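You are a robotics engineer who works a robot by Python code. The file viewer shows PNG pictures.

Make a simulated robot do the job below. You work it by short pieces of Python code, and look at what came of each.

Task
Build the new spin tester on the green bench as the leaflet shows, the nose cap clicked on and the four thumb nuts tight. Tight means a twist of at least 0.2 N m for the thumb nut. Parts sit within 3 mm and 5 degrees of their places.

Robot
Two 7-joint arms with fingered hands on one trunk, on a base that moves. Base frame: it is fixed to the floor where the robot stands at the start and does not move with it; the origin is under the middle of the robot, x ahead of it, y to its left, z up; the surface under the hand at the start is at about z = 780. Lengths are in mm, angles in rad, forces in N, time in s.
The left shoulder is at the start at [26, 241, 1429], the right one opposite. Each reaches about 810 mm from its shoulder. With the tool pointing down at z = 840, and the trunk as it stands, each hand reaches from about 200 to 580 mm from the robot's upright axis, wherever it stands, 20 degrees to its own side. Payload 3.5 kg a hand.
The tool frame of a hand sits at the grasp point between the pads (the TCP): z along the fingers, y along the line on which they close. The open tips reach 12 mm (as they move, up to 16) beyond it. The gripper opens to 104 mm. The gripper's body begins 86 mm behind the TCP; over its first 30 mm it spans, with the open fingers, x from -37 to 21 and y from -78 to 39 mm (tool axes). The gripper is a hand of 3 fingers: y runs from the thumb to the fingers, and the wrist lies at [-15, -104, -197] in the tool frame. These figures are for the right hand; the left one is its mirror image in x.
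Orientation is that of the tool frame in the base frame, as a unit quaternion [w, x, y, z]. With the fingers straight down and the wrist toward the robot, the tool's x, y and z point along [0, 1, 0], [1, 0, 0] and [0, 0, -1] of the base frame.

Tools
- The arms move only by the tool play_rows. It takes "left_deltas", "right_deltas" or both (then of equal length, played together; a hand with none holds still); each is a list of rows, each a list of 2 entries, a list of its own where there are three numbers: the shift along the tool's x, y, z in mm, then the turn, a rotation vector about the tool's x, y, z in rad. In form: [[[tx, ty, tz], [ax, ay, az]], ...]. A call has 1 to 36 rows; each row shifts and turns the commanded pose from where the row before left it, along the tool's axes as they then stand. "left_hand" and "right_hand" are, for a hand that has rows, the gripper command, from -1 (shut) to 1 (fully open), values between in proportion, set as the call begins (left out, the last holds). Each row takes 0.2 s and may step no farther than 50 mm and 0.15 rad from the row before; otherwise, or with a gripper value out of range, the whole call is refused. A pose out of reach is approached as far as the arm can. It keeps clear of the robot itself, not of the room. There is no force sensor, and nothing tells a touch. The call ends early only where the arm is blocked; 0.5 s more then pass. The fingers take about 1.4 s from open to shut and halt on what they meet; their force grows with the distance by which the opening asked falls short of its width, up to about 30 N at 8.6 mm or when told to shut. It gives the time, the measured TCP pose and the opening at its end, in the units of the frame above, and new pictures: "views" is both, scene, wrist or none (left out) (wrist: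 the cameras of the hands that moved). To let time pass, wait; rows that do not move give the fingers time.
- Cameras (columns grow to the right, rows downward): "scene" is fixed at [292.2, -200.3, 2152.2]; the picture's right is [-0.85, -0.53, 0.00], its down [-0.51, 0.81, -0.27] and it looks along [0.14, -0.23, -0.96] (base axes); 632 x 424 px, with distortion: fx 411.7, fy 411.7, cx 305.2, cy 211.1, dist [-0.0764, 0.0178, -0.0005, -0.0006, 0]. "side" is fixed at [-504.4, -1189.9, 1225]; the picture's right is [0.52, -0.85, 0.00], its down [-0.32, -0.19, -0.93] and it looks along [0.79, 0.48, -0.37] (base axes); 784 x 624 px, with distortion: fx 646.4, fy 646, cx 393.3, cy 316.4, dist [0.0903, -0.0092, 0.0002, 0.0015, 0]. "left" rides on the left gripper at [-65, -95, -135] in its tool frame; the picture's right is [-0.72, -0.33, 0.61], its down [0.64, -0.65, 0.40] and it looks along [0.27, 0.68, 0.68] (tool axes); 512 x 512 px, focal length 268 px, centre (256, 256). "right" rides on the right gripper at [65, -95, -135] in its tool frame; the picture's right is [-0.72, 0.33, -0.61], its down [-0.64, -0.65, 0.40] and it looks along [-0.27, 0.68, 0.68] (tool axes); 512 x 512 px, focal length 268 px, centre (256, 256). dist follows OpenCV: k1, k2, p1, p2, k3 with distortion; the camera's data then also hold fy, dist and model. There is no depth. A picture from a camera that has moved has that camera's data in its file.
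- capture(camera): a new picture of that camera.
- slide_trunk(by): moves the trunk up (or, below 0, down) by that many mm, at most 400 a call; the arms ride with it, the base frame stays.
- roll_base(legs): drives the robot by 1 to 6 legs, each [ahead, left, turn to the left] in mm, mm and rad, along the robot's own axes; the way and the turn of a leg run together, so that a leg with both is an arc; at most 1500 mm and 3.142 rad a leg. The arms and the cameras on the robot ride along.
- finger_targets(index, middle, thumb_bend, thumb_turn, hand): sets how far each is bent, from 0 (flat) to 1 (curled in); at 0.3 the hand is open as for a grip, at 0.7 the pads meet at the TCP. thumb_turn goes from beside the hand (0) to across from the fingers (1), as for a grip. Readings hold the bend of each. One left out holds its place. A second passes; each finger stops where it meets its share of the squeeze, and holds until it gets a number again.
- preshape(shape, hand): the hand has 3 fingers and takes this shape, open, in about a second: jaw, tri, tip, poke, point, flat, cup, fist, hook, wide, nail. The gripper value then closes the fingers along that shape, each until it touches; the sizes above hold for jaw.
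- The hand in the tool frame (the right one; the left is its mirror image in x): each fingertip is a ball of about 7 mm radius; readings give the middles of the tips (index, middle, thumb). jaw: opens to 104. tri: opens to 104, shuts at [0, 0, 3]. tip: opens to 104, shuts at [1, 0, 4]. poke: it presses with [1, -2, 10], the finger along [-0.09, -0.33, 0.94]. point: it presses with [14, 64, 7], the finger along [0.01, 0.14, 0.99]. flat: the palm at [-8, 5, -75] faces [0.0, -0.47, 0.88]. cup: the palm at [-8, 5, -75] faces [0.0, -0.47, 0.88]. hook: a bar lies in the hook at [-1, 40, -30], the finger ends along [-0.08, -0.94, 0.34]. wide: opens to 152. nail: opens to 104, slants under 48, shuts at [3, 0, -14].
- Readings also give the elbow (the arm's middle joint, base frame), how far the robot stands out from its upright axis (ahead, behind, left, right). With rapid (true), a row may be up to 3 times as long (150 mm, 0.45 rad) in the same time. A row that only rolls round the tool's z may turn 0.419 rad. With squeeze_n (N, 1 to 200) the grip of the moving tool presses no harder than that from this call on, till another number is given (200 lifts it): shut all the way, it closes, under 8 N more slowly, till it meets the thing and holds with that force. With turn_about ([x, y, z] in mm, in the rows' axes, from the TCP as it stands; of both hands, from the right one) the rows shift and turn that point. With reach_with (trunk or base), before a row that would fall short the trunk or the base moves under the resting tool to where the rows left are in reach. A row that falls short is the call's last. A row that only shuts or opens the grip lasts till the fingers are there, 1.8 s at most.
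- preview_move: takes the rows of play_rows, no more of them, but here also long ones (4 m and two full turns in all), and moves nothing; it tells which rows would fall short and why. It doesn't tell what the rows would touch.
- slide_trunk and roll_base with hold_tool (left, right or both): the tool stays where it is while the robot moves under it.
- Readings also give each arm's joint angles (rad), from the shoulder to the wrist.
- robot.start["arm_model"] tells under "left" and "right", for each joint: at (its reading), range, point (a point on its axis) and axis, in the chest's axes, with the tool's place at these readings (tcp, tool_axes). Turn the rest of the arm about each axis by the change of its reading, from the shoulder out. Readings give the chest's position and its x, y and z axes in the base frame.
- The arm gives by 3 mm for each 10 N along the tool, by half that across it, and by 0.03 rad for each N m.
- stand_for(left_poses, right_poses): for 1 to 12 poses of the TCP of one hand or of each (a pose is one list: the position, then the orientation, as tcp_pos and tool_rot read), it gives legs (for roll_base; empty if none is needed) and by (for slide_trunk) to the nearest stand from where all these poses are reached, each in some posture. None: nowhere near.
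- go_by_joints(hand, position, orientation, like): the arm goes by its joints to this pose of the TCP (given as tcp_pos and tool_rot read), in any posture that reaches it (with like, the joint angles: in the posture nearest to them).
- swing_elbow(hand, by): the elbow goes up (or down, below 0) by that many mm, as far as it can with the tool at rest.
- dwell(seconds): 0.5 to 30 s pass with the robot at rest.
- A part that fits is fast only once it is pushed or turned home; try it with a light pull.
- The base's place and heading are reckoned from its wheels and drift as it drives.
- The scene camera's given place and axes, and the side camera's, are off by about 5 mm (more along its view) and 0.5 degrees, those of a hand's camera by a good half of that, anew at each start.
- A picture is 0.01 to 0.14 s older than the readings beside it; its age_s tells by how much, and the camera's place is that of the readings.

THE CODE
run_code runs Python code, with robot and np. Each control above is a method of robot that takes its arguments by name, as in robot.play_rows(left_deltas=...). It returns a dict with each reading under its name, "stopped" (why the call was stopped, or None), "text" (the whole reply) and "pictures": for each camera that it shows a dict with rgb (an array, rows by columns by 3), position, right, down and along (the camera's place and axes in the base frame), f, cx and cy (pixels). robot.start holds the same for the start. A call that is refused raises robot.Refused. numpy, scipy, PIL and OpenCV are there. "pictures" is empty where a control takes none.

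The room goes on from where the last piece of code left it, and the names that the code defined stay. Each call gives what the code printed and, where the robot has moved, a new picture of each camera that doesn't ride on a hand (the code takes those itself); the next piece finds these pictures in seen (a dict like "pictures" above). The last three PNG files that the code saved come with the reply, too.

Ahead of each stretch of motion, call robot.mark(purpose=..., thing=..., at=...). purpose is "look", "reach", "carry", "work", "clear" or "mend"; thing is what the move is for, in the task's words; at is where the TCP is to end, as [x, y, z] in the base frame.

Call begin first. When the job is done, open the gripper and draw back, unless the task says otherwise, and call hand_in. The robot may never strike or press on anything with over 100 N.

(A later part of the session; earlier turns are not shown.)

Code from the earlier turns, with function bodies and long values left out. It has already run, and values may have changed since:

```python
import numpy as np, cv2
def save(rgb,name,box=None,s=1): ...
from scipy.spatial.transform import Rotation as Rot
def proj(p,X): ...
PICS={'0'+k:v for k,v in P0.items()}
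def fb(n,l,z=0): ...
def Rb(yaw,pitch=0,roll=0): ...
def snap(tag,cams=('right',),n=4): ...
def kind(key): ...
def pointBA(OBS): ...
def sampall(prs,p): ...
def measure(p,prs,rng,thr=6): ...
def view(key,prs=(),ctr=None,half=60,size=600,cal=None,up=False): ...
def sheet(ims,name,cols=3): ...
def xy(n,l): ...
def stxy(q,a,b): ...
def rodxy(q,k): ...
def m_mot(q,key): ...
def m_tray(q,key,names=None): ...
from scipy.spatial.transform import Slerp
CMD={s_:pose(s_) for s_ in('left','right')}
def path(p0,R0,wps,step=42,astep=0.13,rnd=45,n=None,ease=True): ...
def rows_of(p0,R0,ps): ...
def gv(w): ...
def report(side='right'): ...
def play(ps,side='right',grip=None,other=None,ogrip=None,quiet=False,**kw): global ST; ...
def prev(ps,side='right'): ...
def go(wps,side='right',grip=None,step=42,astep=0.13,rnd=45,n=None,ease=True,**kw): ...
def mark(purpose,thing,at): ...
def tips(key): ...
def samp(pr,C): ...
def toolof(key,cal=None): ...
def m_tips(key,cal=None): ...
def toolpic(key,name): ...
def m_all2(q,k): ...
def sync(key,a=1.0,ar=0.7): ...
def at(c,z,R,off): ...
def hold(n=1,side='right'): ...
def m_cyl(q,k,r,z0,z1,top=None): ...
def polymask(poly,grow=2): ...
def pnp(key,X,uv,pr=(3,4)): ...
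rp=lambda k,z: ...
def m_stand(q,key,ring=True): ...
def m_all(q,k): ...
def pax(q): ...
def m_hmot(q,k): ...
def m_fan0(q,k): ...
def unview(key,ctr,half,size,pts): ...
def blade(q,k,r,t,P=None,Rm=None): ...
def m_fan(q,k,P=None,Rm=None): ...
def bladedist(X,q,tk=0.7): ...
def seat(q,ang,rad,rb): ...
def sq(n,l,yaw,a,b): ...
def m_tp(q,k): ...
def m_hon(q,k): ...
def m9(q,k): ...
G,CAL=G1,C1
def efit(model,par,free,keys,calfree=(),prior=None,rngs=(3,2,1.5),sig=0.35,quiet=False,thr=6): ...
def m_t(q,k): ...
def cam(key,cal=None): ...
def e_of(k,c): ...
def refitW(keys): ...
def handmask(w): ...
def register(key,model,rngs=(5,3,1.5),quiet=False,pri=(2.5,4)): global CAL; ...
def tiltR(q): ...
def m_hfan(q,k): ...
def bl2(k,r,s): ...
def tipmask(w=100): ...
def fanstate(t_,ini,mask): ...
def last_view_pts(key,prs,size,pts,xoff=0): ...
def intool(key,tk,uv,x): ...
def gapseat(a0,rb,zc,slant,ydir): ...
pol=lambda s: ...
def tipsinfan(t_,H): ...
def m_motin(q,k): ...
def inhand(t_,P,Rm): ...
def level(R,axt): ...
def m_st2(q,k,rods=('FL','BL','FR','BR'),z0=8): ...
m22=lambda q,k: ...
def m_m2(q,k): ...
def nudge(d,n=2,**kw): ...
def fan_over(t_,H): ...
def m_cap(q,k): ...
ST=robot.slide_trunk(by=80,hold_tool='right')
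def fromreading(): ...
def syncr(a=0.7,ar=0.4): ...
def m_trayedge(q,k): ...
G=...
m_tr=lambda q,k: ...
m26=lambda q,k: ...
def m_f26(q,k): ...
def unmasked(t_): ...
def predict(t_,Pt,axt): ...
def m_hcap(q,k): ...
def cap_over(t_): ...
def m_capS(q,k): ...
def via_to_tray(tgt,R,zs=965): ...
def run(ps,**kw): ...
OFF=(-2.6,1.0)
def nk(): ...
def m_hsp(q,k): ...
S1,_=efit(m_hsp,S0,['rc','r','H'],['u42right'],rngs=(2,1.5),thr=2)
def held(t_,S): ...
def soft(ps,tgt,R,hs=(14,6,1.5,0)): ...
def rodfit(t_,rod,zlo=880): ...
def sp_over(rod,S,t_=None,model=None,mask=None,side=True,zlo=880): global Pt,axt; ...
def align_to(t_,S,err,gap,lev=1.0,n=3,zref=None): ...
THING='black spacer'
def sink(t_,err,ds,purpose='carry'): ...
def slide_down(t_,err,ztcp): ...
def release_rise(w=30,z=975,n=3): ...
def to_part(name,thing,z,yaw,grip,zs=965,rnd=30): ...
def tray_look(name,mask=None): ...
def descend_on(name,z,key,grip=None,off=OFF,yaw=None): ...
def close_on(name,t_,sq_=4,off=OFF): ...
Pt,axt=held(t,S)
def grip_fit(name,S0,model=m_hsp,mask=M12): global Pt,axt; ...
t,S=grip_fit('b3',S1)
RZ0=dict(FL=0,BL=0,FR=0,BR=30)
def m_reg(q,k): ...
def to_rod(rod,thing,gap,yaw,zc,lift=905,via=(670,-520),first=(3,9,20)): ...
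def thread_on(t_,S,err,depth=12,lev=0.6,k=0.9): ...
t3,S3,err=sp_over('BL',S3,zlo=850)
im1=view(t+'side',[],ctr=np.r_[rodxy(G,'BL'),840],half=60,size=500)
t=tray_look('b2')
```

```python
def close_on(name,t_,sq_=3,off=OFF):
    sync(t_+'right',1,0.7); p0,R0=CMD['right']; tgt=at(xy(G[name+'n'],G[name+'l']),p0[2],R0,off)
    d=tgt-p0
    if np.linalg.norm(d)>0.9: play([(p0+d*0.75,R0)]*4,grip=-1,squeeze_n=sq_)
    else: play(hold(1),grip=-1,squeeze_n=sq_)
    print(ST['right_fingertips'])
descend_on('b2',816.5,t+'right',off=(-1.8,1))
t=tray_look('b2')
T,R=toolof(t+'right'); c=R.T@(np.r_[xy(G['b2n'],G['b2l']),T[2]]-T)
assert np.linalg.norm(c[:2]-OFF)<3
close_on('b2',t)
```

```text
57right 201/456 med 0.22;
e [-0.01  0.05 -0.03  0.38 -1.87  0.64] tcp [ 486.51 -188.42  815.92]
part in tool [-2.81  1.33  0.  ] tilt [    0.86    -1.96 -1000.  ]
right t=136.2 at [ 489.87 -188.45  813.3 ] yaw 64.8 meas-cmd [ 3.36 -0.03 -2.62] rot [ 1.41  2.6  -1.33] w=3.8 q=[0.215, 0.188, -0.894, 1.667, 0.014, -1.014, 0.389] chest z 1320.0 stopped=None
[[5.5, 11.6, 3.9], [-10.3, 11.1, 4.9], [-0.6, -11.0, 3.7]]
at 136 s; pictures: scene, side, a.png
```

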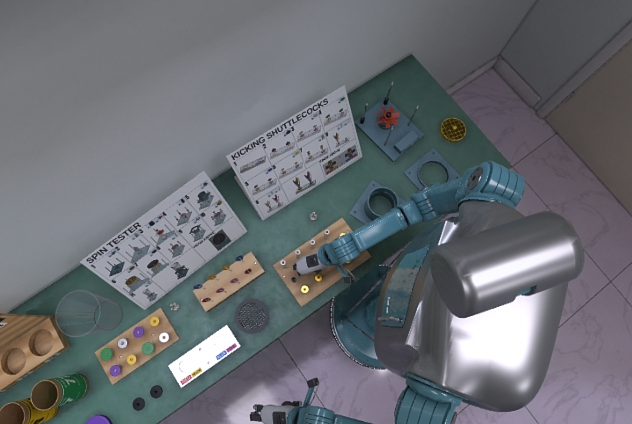

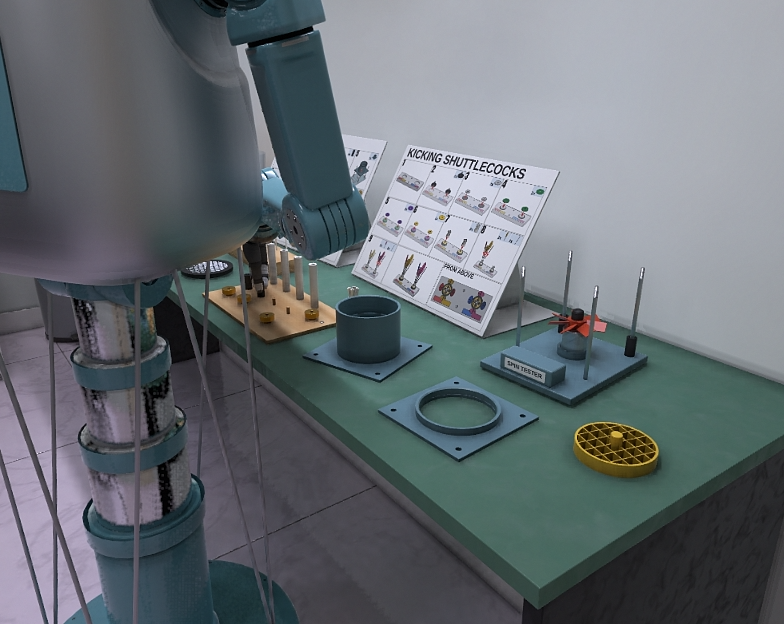

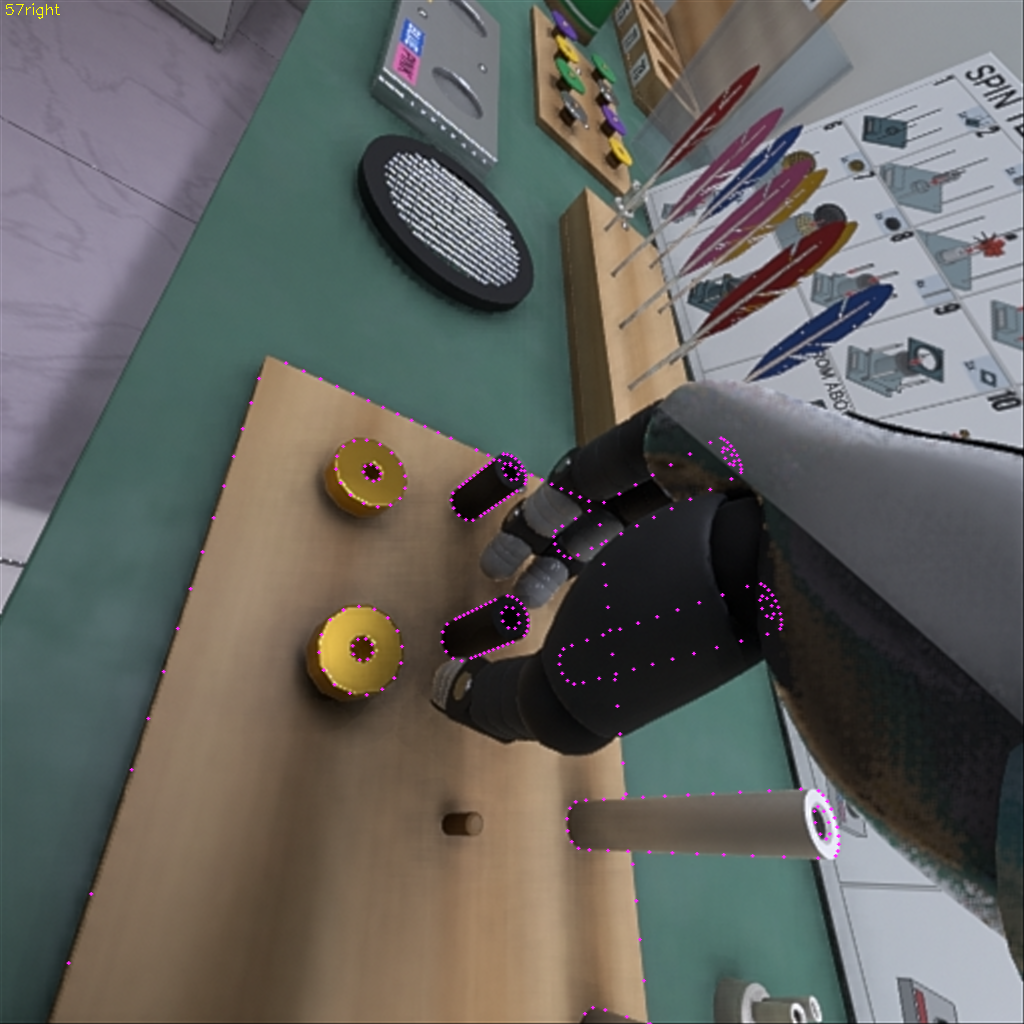

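```python
t,S=grip_fit('b2',S1)
```

```text
58right 164/412 med 0.25;
e [-0.03 -0.1   0.03  0.88 -1.74  0.73] tcp [ 486.58 -188.35  816.29]
pn=489.37(0.29)  pl=-187.96(0.25)  pz=790.93(0.43)  tn=17.86(10.83)  tl=17.48(11.16)
    u58right 40/40 med 0.07;
[-2.32  1.56 25.37] [-0.01  0.02 -1.  ]
at 136 s; pictures: a.png
```

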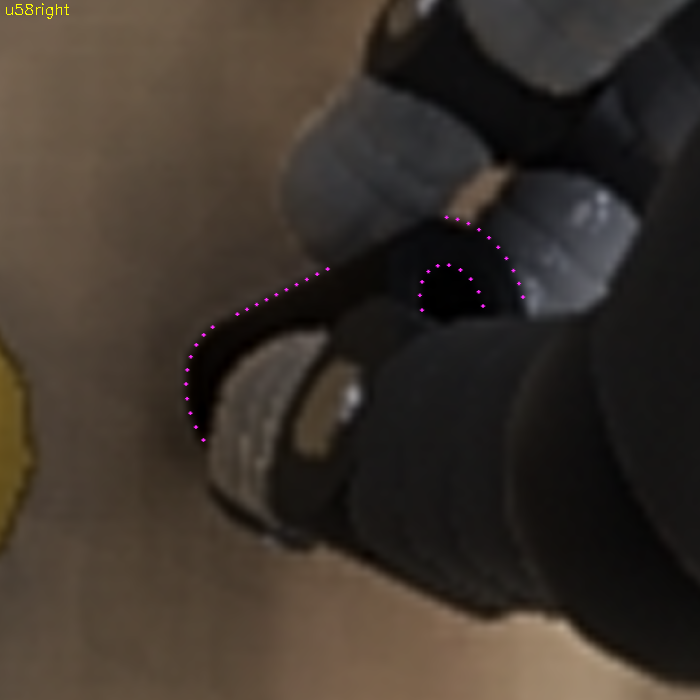

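```python
sync(t+'right',1,0.7)
to_rod('FR',THING,7,6,1000,915,via=(640,-520))
t3,S3,err=sp_over('FR',S); print(Pt,axt)
save(view(t3+'right',m_reg(G,t3+'right'),ctr=(256,256),half=256,size=900),'b.png')
```

```text
right t=141.7 at [ 703.17 -791.13  964.5 ] yaw 5.9 meas-cmd [ 1.96 -2.55 -5.57] rot [ 4.86  2.09 -2.28] w=3.6 q=[-0.815, 0.651, 0.953, 1.902, 0.986, -0.955, 0.04] chest z 1319.9 stopped=None

    59right 143/164 med 0.12;
e [-0.07  0.23  0.36  1.35  1.03 -0.31] tcp [ 701.21 -791.09  968.04]
from hand [ 703.52 -793.35  942.72] [  2.57  -3.49 999.99]
pn=703.84(0.26)  pl=-793.05(0.14)  pz=941.99(0.25)  tn=18.10(13.77)  tl=-20.54(8.96)
    u59right 40/40 med 0.09;    59side 28/28 med 0.16;
rod FR [ 703.59 -790.92] -> [ 703.52 -790.94]
to go [-0.31  2.11] gap 4.2
[-2.04  1.88 26.11] [-0.03  0.04 -1.  ]
at 142 s; pictures: scene, side, a.png, b.png
```

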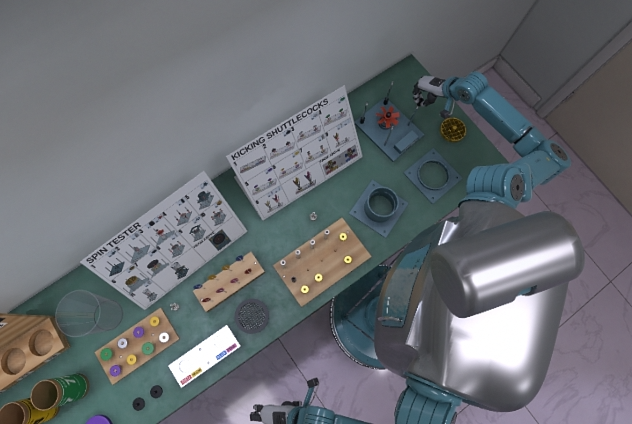

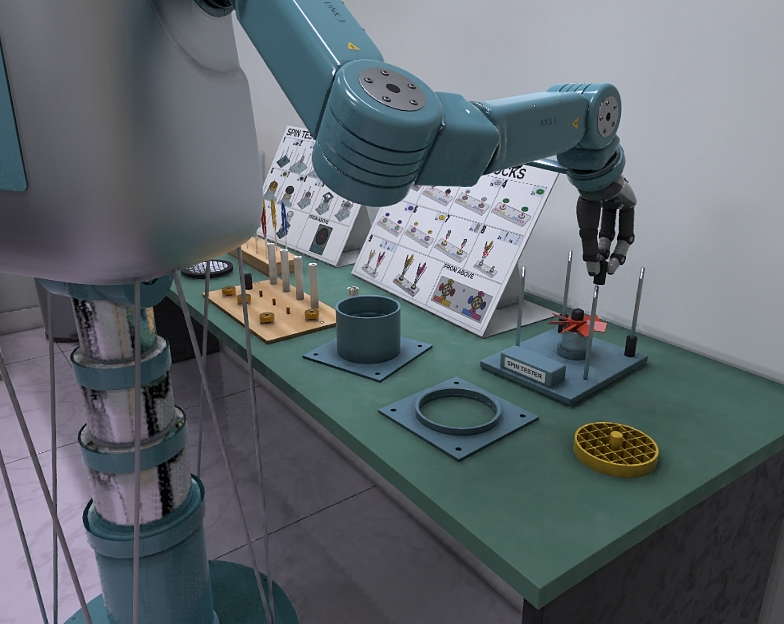

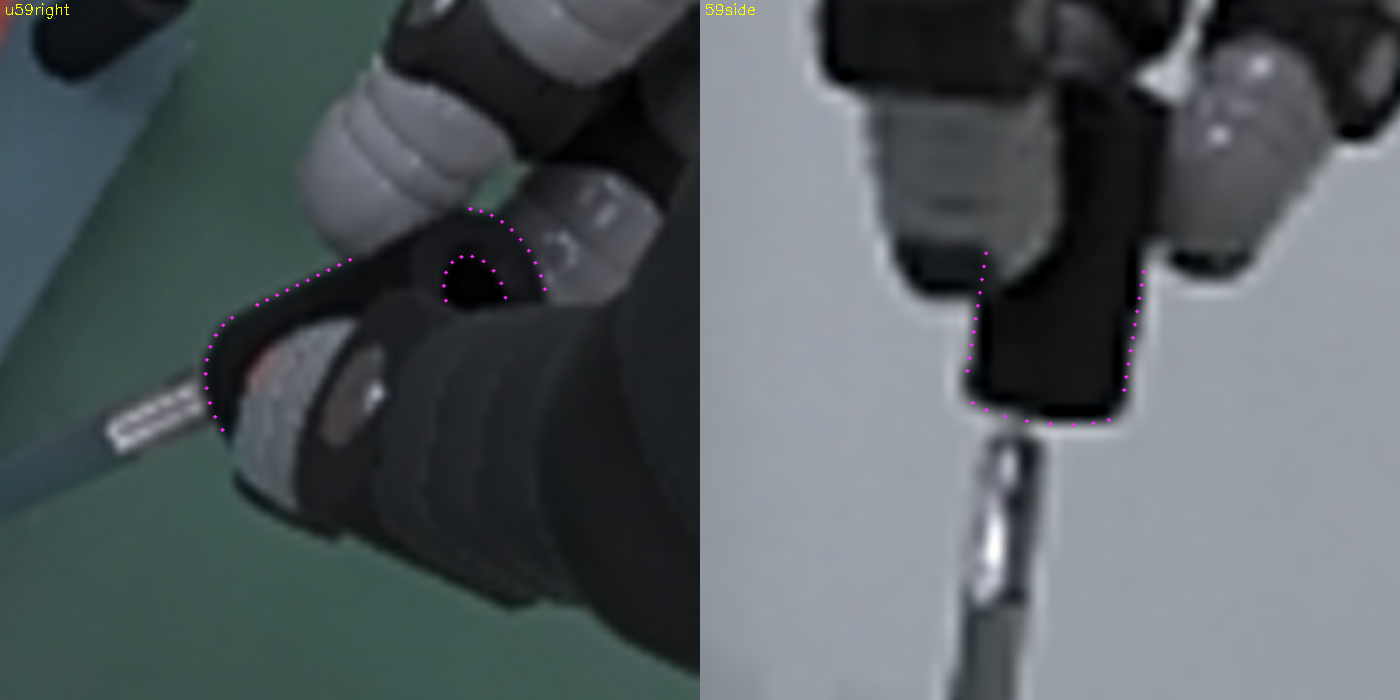

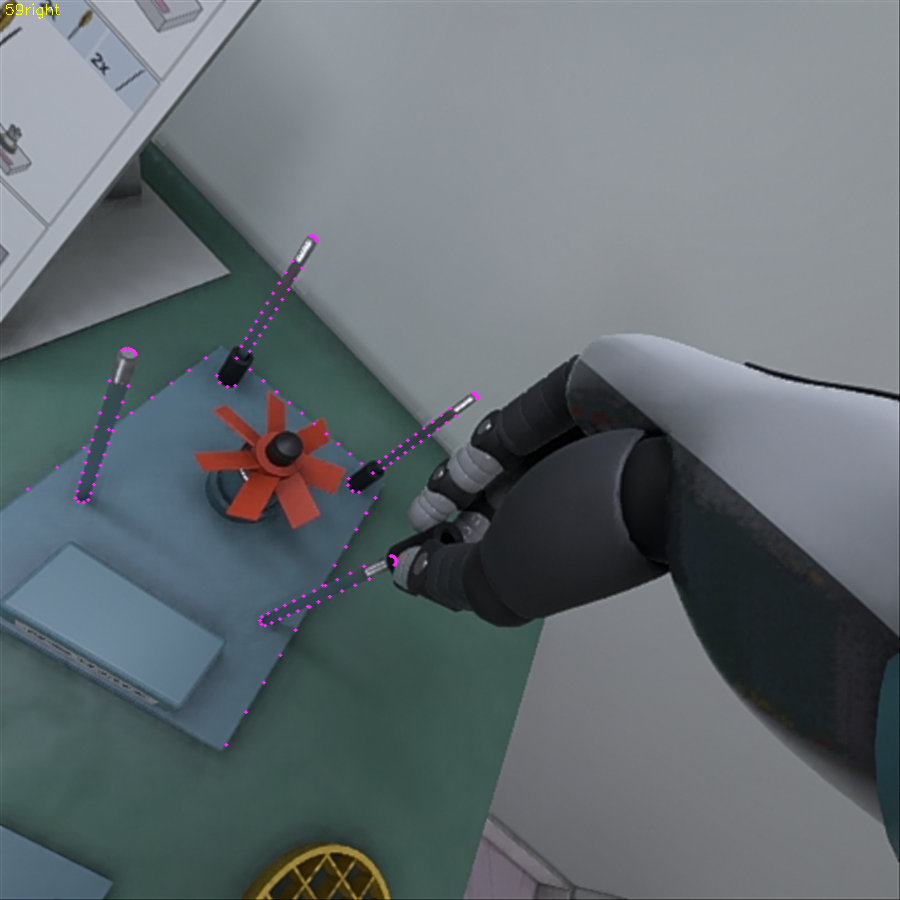

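```python
thread_on(t3,S3,err)
t3,S3,err=sp_over('FR',S3,zlo=850); print(Pt,axt)
```

```text
right t=143.4 at [ 702.09 -787.24  947.5 ] yaw 5.9 meas-cmd [ 1.44  1.62 -4.26] rot [ 6.54 -1.65  0.44] w=3.6 q=[-0.791, 0.628, 0.901, 1.887, 0.939, -0.911, 0.037] chest z 1319.8 stopped=None

    60right 138/164 med 0.12;
e [-0.32  1.2  -0.23  0.46  0.43  0.46] tcp [ 700.65 -787.82  950.44]
from hand [ 703.55 -790.    924.44] [  7.57 -11.97 999.9 ]
pn=703.44(0.24)  pl=-790.02(0.14)  pz=924.28(0.24)  tn=17.51(12.78)  tl=-14.20(9.04)
    u60right 40/40 med 0.11;    60side 28/28 med 0.17;
rod FR [ 703.59 -790.92] -> [ 703.45 -790.99]
to go [ 0.01 -0.97] gap -13.5
[-2.04  1.77 26.26] [-0.03  0.05 -1.  ]
at 143 s; pictures: scene, side, a.png
```

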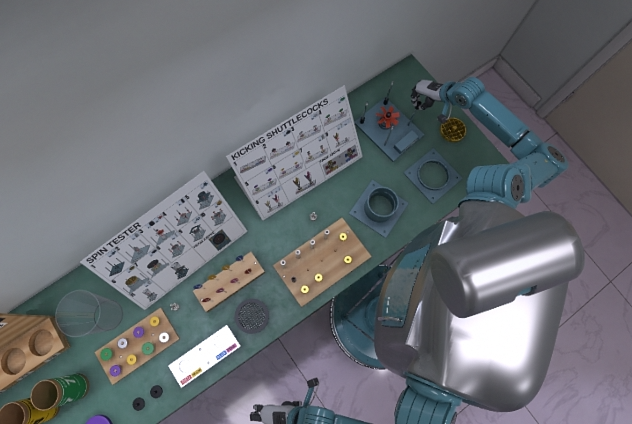

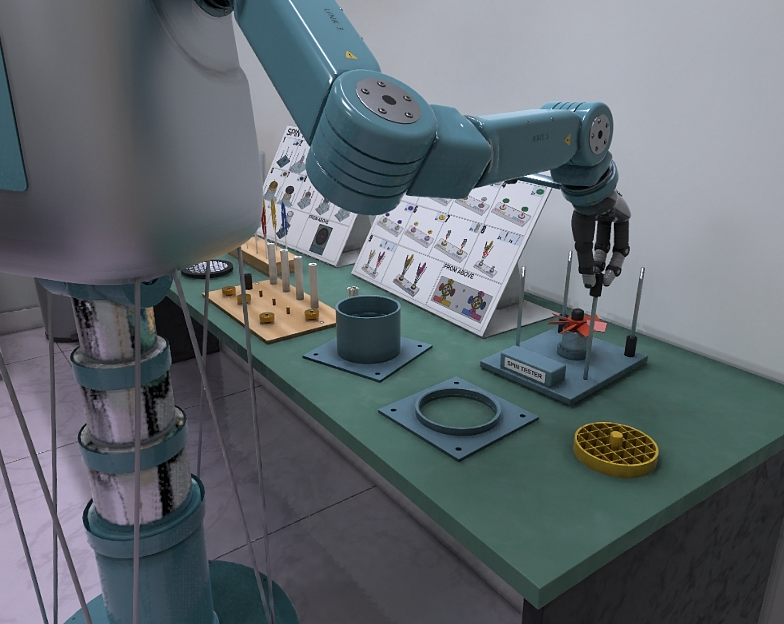

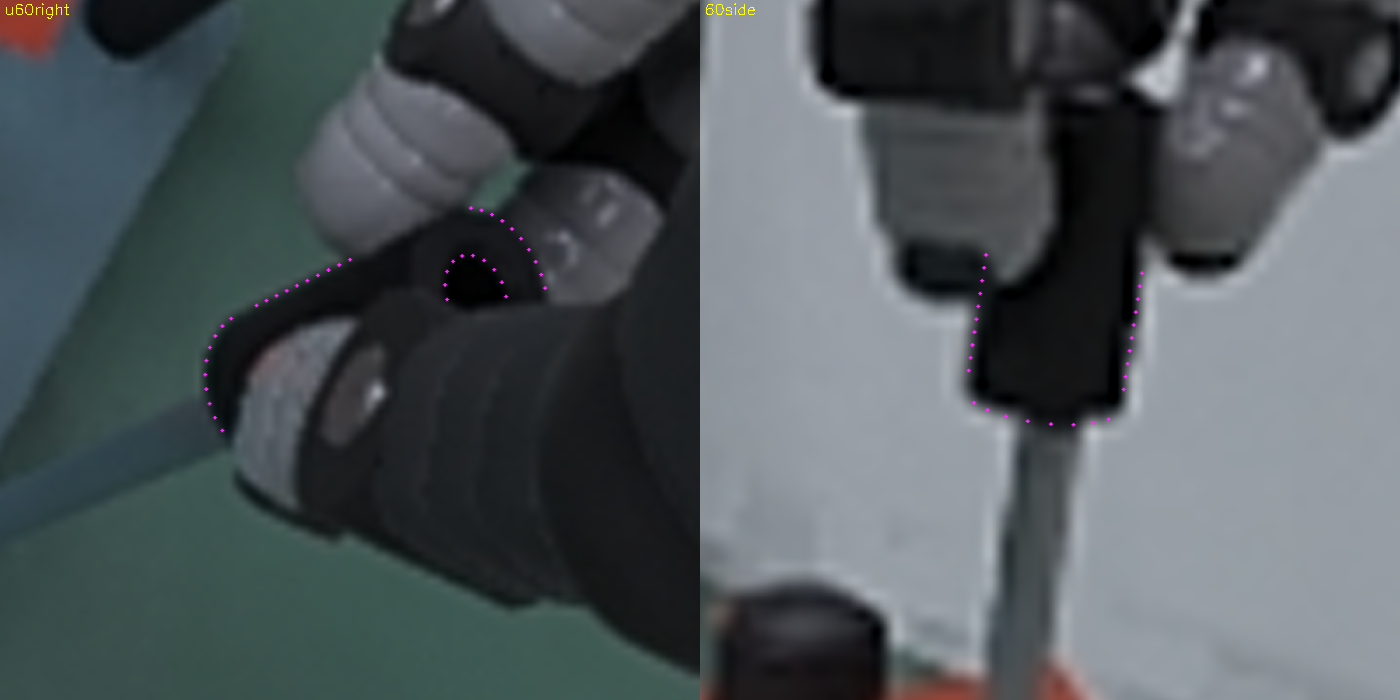

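```python
slide_down(t3,err*0.9,868)
release_rise(32); RZ0['FR']=30
syncr(0.7,0.4)
to_part('b1','black spacer',836,65,gv(32))
t=tray_look('b1')
```

```text
right t=145.0 at [ 702.74 -789.57  865.3 ] yaw 5.8 meas-cmd [ 2.08 -0.88 -2.7 ] rot [-1.99 -6.16 -0.96] w=3.4 q=[-0.675, 0.585, 0.71, 1.677, 0.883, -0.716, -0.068] chest z 1319.9 stopped=None
leaves the rod axis at z 935.0 [  1.   6. 977.] 24
right t=151.4 at [ 487.54 -132.09  830.3 ] yaw 65.2 meas-cmd [ 0.41 -0.   -5.7 ] rot [-2.04 -1.96  2.78] w=31.6 q=[0.365, 0.066, -0.969, 1.518, 0.024, -1.049, 0.449] chest z 1319.5 stopped=None

    61right 164/412 med 0.22;
e [-0.37 -0.24  0.85 -0.77 -3.81  1.04] tcp [ 484.87 -131.34  833.23]
part in tool [-4.97  1.26  0.02] tilt [   4.48   -1.92 -999.99]
at 151 s; pictures: scene, side, a.png
```

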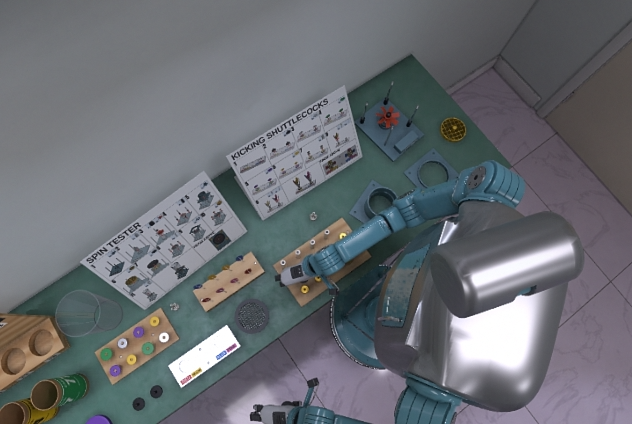

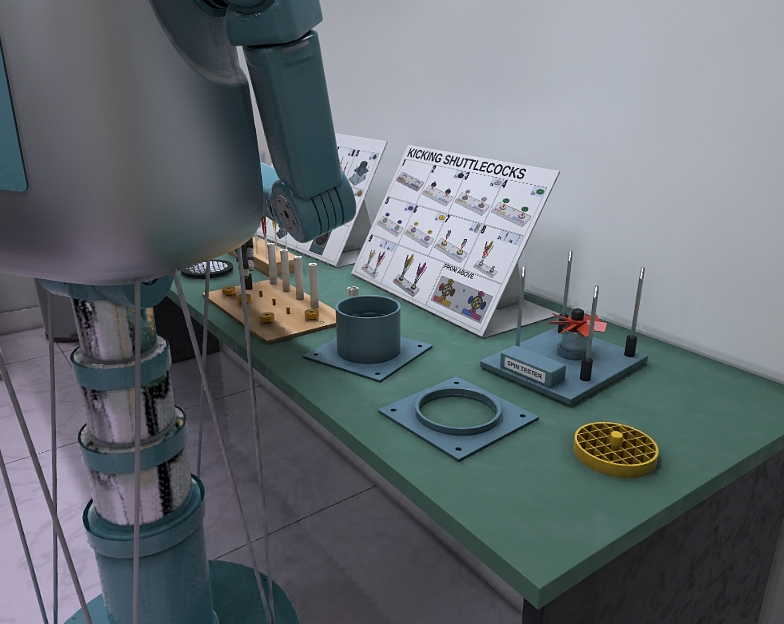

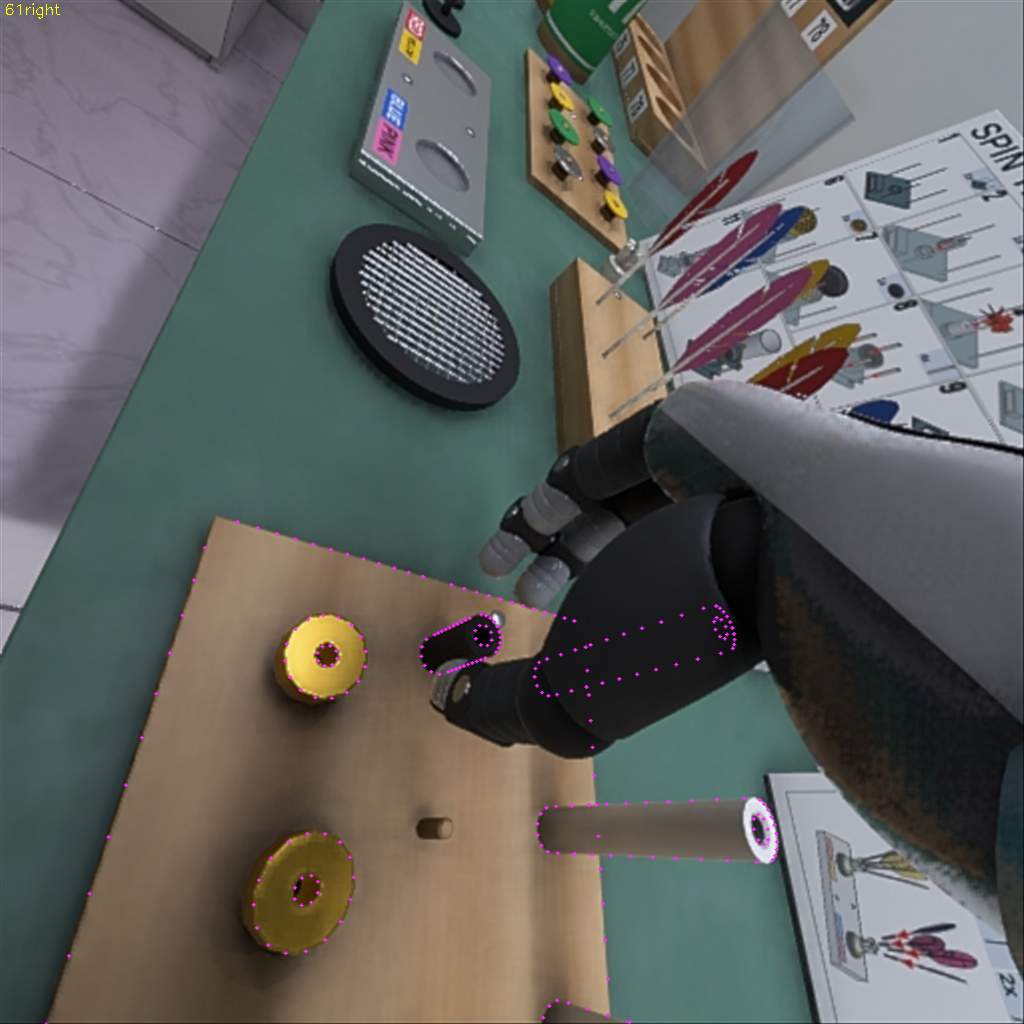

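```python
descend_on('b1',816.5,t+'right',off=(-2.4,1))
t=tray_look('b1')
T,R=toolof(t+'right'); c=R.T@(np.r_[xy(G['b1n'],G['b1l']),T[2]]-T)
assert np.linalg.norm(c[:2]-OFF)<3
close_on('b1',t)
```

```text
62right 158/412 med 0.22;
e [-0.37 -1.55  2.04  0.48 -3.08  0.99] tcp [ 488.35 -131.4   816.28]
part in tool [-1.79 -0.15  0.01] tilt [   4.72   -1.94 -999.99]
right t=154.0 at [ 491.11 -131.03  815.  ] yaw 65.2 meas-cmd [ 3.67  0.89 -1.27] rot [ 1.32  1.3  -0.93] w=3.9 q=[0.361, 0.063, -0.967, 1.456, 0.019, -0.986, 0.447] chest z 1319.5 stopped=None
[[5.9, 8.0, 3.0], [-12.3, 7.7, 4.9], [-0.1, -15.0, 3.2]]
at 154 s; pictures: scene, side, a.png
```

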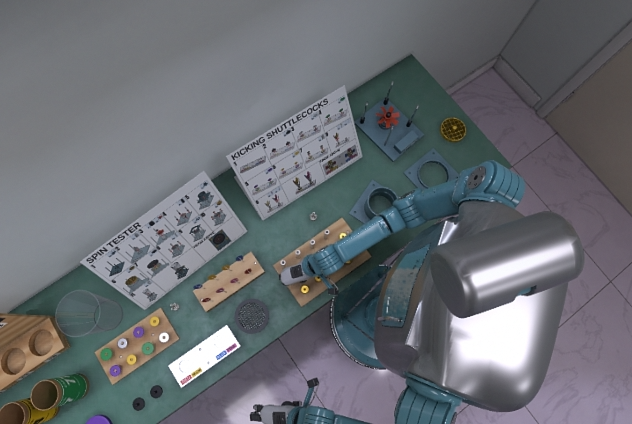

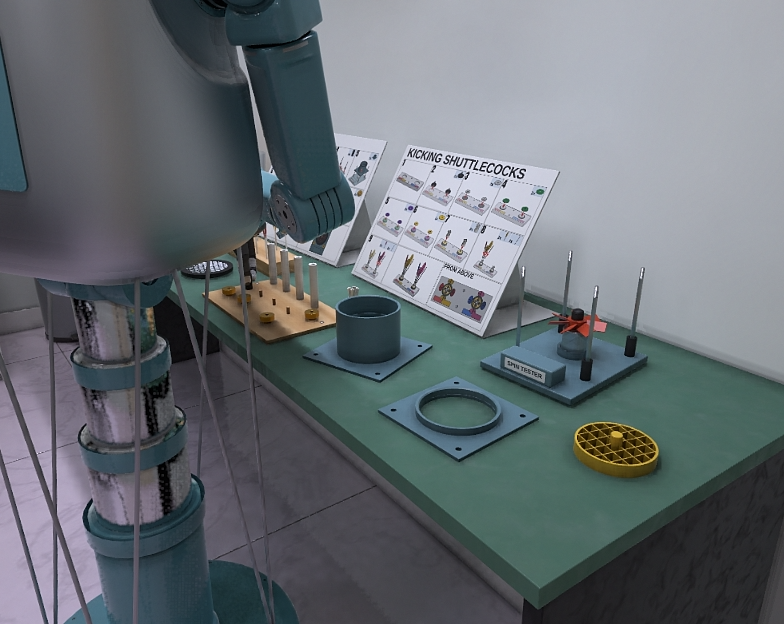

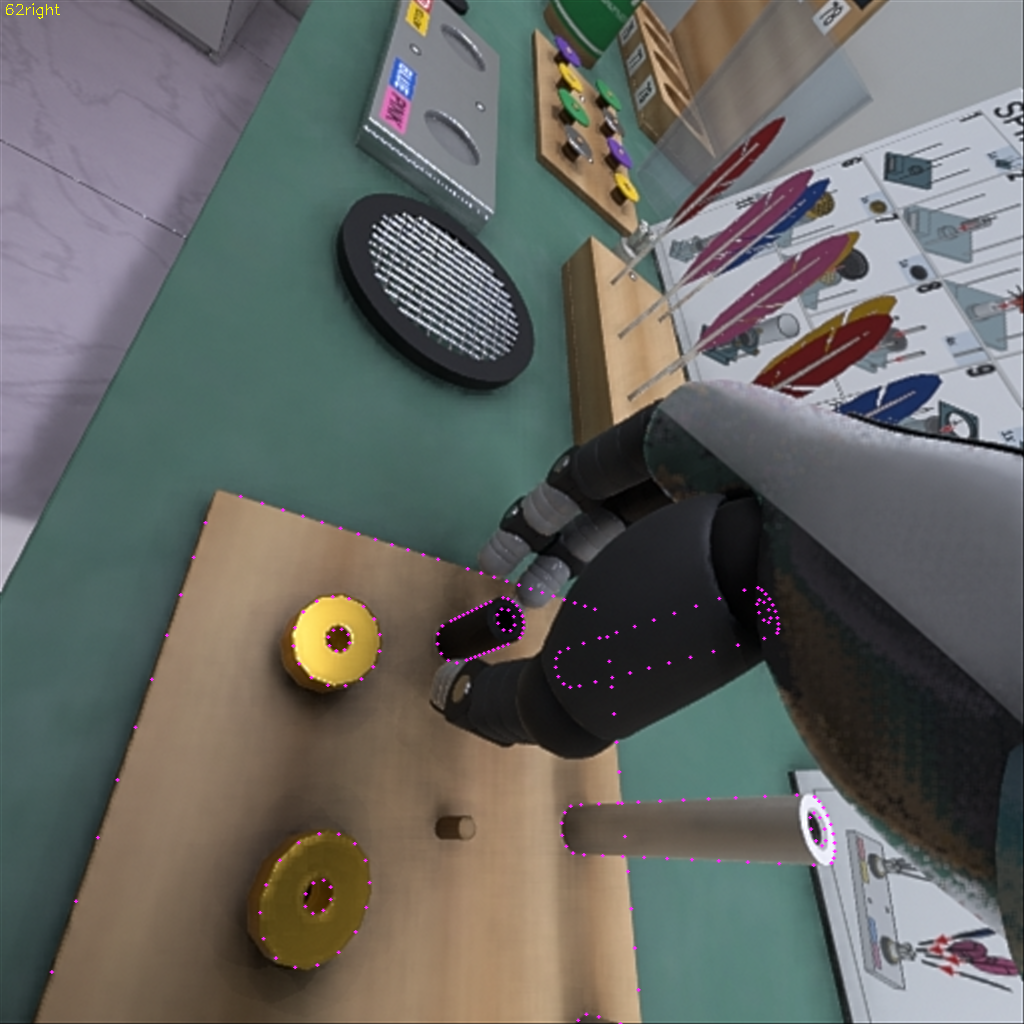

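```python
t,S=grip_fit('b1',S1)
```

```text
63right 120/368 med 0.22;
e [ 0.24 -0.19  1.58  0.61 -2.73  1.74] tcp [ 487.69 -131.73  816.79]
pn=489.53(0.29)  pl=-132.49(0.24)  pz=790.70(0.43)  tn=14.65(10.45)  tl=-25.79(10.58)
    u63right 40/40 med 0.07;
[-1.84  0.04 26.1 ] [-0.03 -0.02 -1.  ]
at 154 s; pictures: a.png
```

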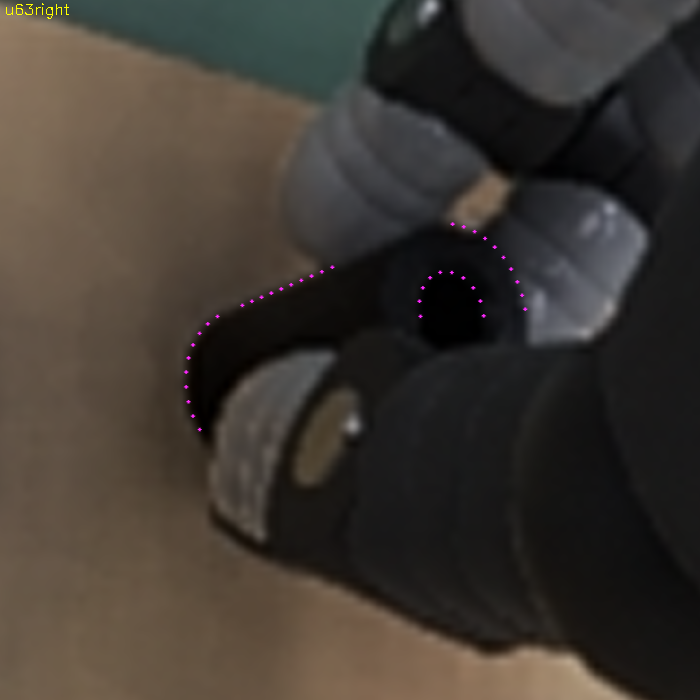

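```python
sync(t+'right',1,0.7)
to_rod('FL',THING,8,6,990,915,via=(630,-480))
t3,S3,err=sp_over('FL',S); print(Pt,axt)
save(view(t3+'right',m_reg(G,t3+'right'),ctr=(256,256),half=256,size=900),'b.png')
```

```text
right t=159.1 at [ 693.39 -671.1   965.9 ] yaw 6.2 meas-cmd [ 1.7 -1.9 -5.9] rot [-0.55  8.76  3.14] w=4.0 q=[-0.803, 0.817, 0.672, 2.194, 0.637, -1.082, 0.613] chest z 1320.1 stopped=None

    64right 106/164 med 0.11;
e [-0.06  0.33 -0.38  2.05  0.6   0.24] tcp [ 692.48 -671.63  969.43]
from hand [ 692.11 -674.36  943.42] [ 11.26   3.56 999.93]
pn=690.87(0.23)  pl=-675.38(0.15)  pz=943.87(0.25)  tn=59.22(12.48)  tl=45.81(8.98)
    u64right 40/40 med 0.14;    64side 28/28 med 0.09;
rod FL [ 691.6  -671.84] -> [ 691.72 -671.93]
to go [0.85 3.45] gap 6.1
[-2.74 -1.31 25.71] [ 0.01  0.04 -1.  ]
at 159 s; pictures: scene, side, a.png, b.png
```

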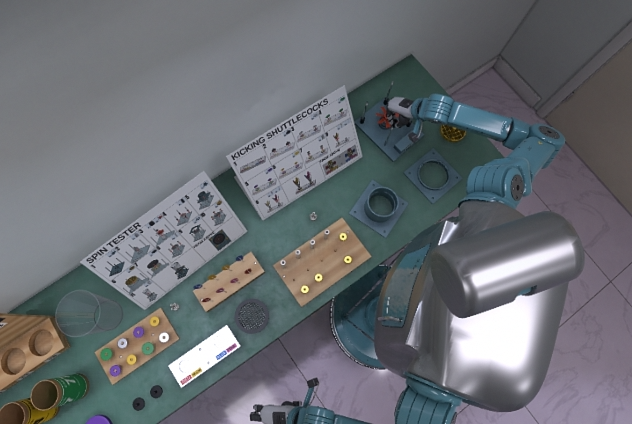

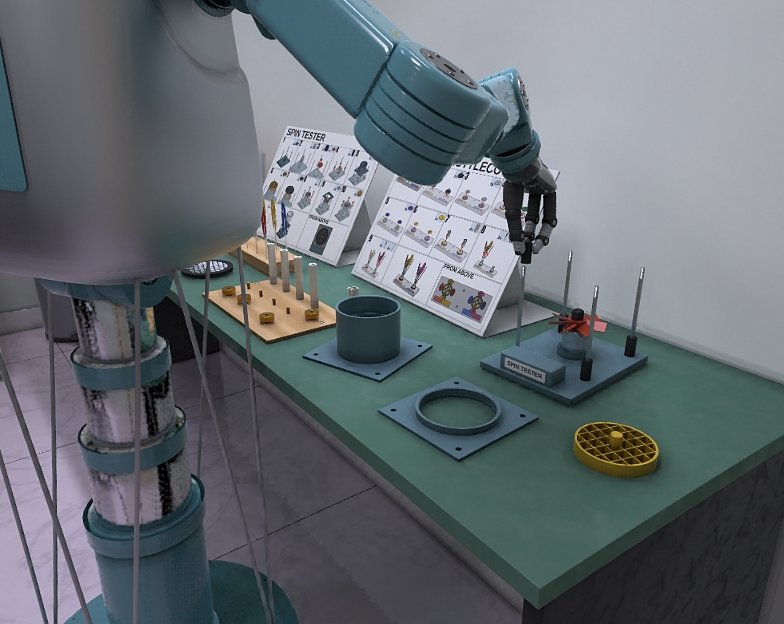

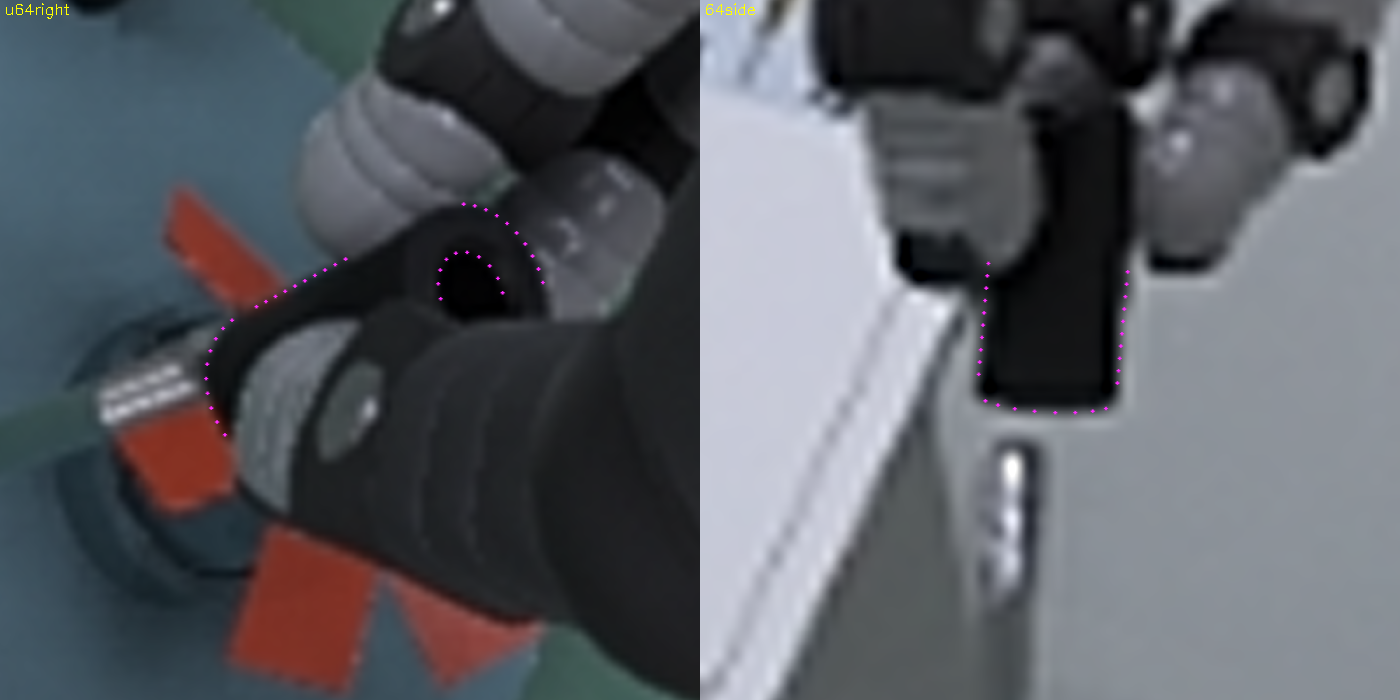

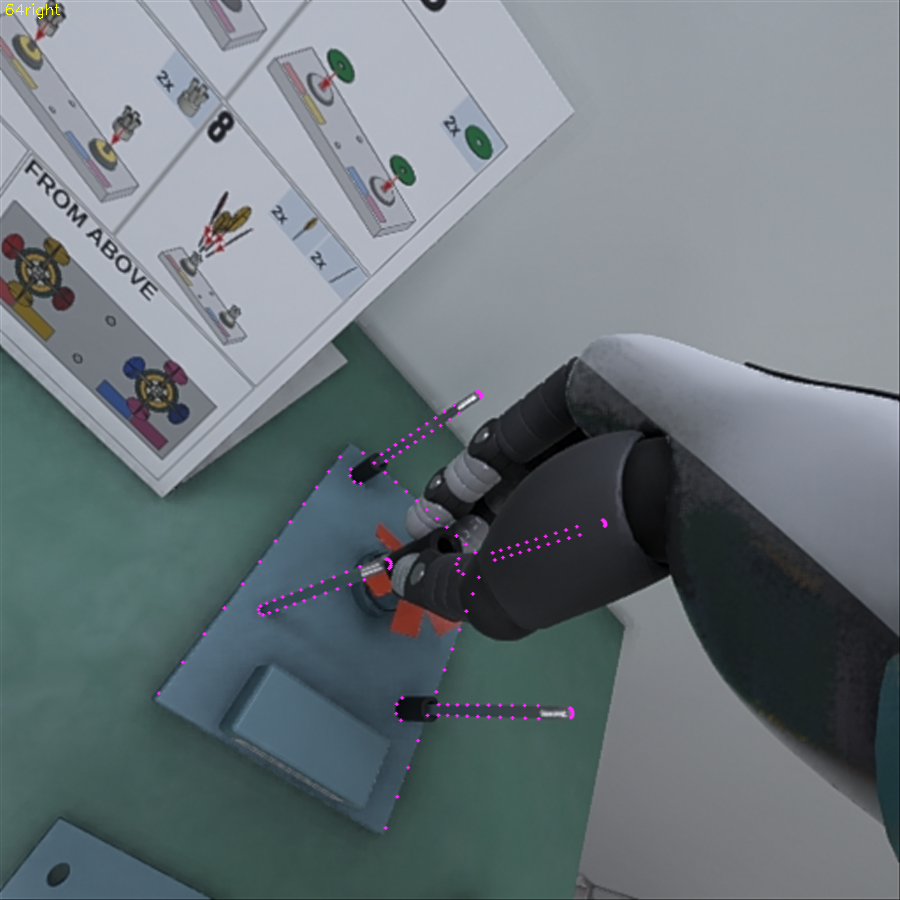

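```python
thread_on(t3,S3,err,lev=0.8,k=0.8)
t3,S3,err=sp_over('FL',S3,zlo=850); print(Pt,axt)
```

```text
right t=160.9 at [ 694.38 -671.12  949.5 ] yaw 5.6 meas-cmd [ 2.43 -1.32 -2.  ] rot [ 3.58 -2.64 -9.61] w=4.0 q=[-0.794, 0.744, 0.63, 2.173, 0.572, -0.981, 0.6] chest z 1320.0 stopped=None

    65right 101/164 med 0.16;
e [ 0.11  0.34  0.29  0.61 -0.1   0.01] tcp [ 691.38 -670.5   952.5 ]
from hand [ 691.01 -673.34  926.78] [  9.71  10.24 999.9 ]
pn=691.65(0.23)  pl=-672.13(0.15)  pz=926.70(0.26)  tn=-12.07(12.33)  tl=-38.76(9.52)
    u65right 40/40 med 0.10;    65side 28/28 med 0.12;
rod FL [ 691.6  -671.84] -> [ 691.69 -671.79]
to go [0.04 0.34] gap -11.1
[-1.6  -0.56 25.8 ] [-0.04  0.01 -1.  ]
at 161 s; pictures: scene, side, a.png
```

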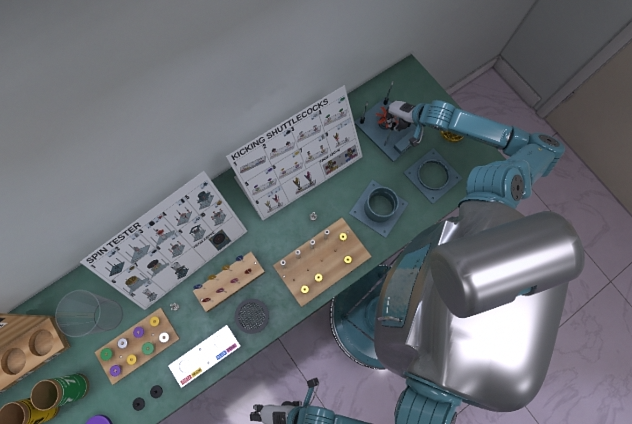

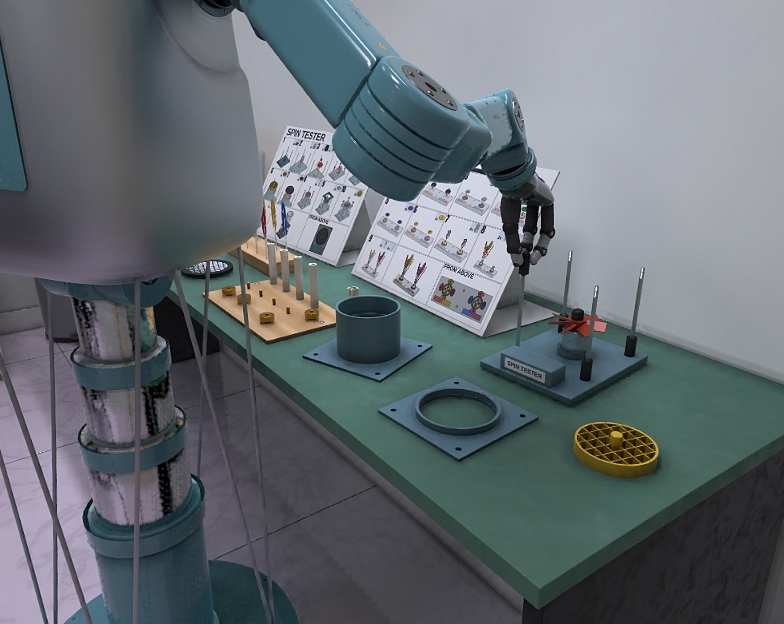

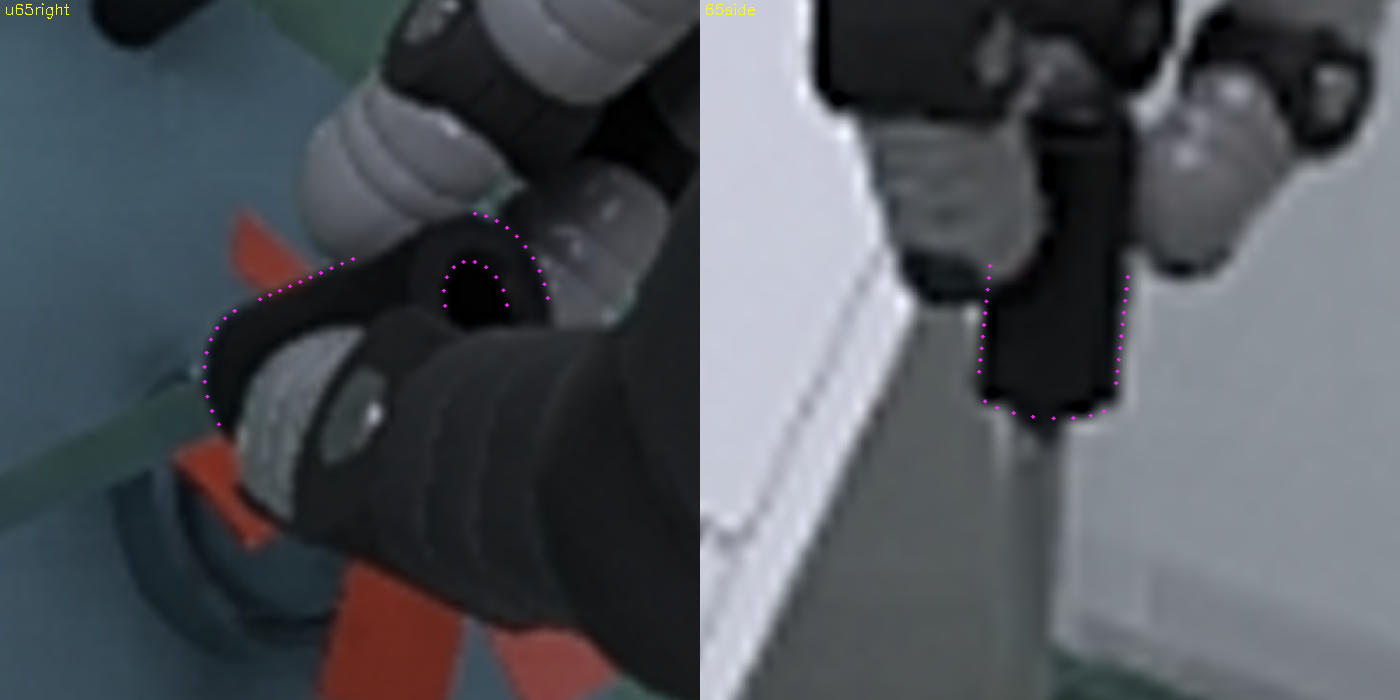

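```python
slide_down(t3,np.array([0.3,1.2]),868)
release_rise(32); RZ0['FL']=30
t=nk(); snap(t,('right','side','scene'),6)
dc=fb(520,-510,820)
ks=[k for k in PICS if not k.startswith('u') and kind(k)=='right' and (lambda p:(lambda uv:0<uv[0]<512 and 0<uv[1]<512 and (dc-p['position'])@p['along']>0)(proj(p,dc)[0]))(cam(k))]
print(ks,[('e_'+k) in CAL for k in ks])
sheet([view(t+'side',[],ctr=dc,half=75,size=900),view(t+'scene',[],ctr=dc,half=45,size=900)],'a.png')
```

```text
right t=162.5 at [ 693.83 -667.23  862.8 ] yaw 5.6 meas-cmd [ 2.16  2.07 -5.2 ] rot [ 4.76 -0.48 -1.8 ] w=3.9 q=[-0.656, 0.663, 0.401, 1.943, 0.421, -0.794, 0.567] chest z 1320.0 stopped=None
['0right'] [True]
at 164 s; pictures: scene, side, a.png
```

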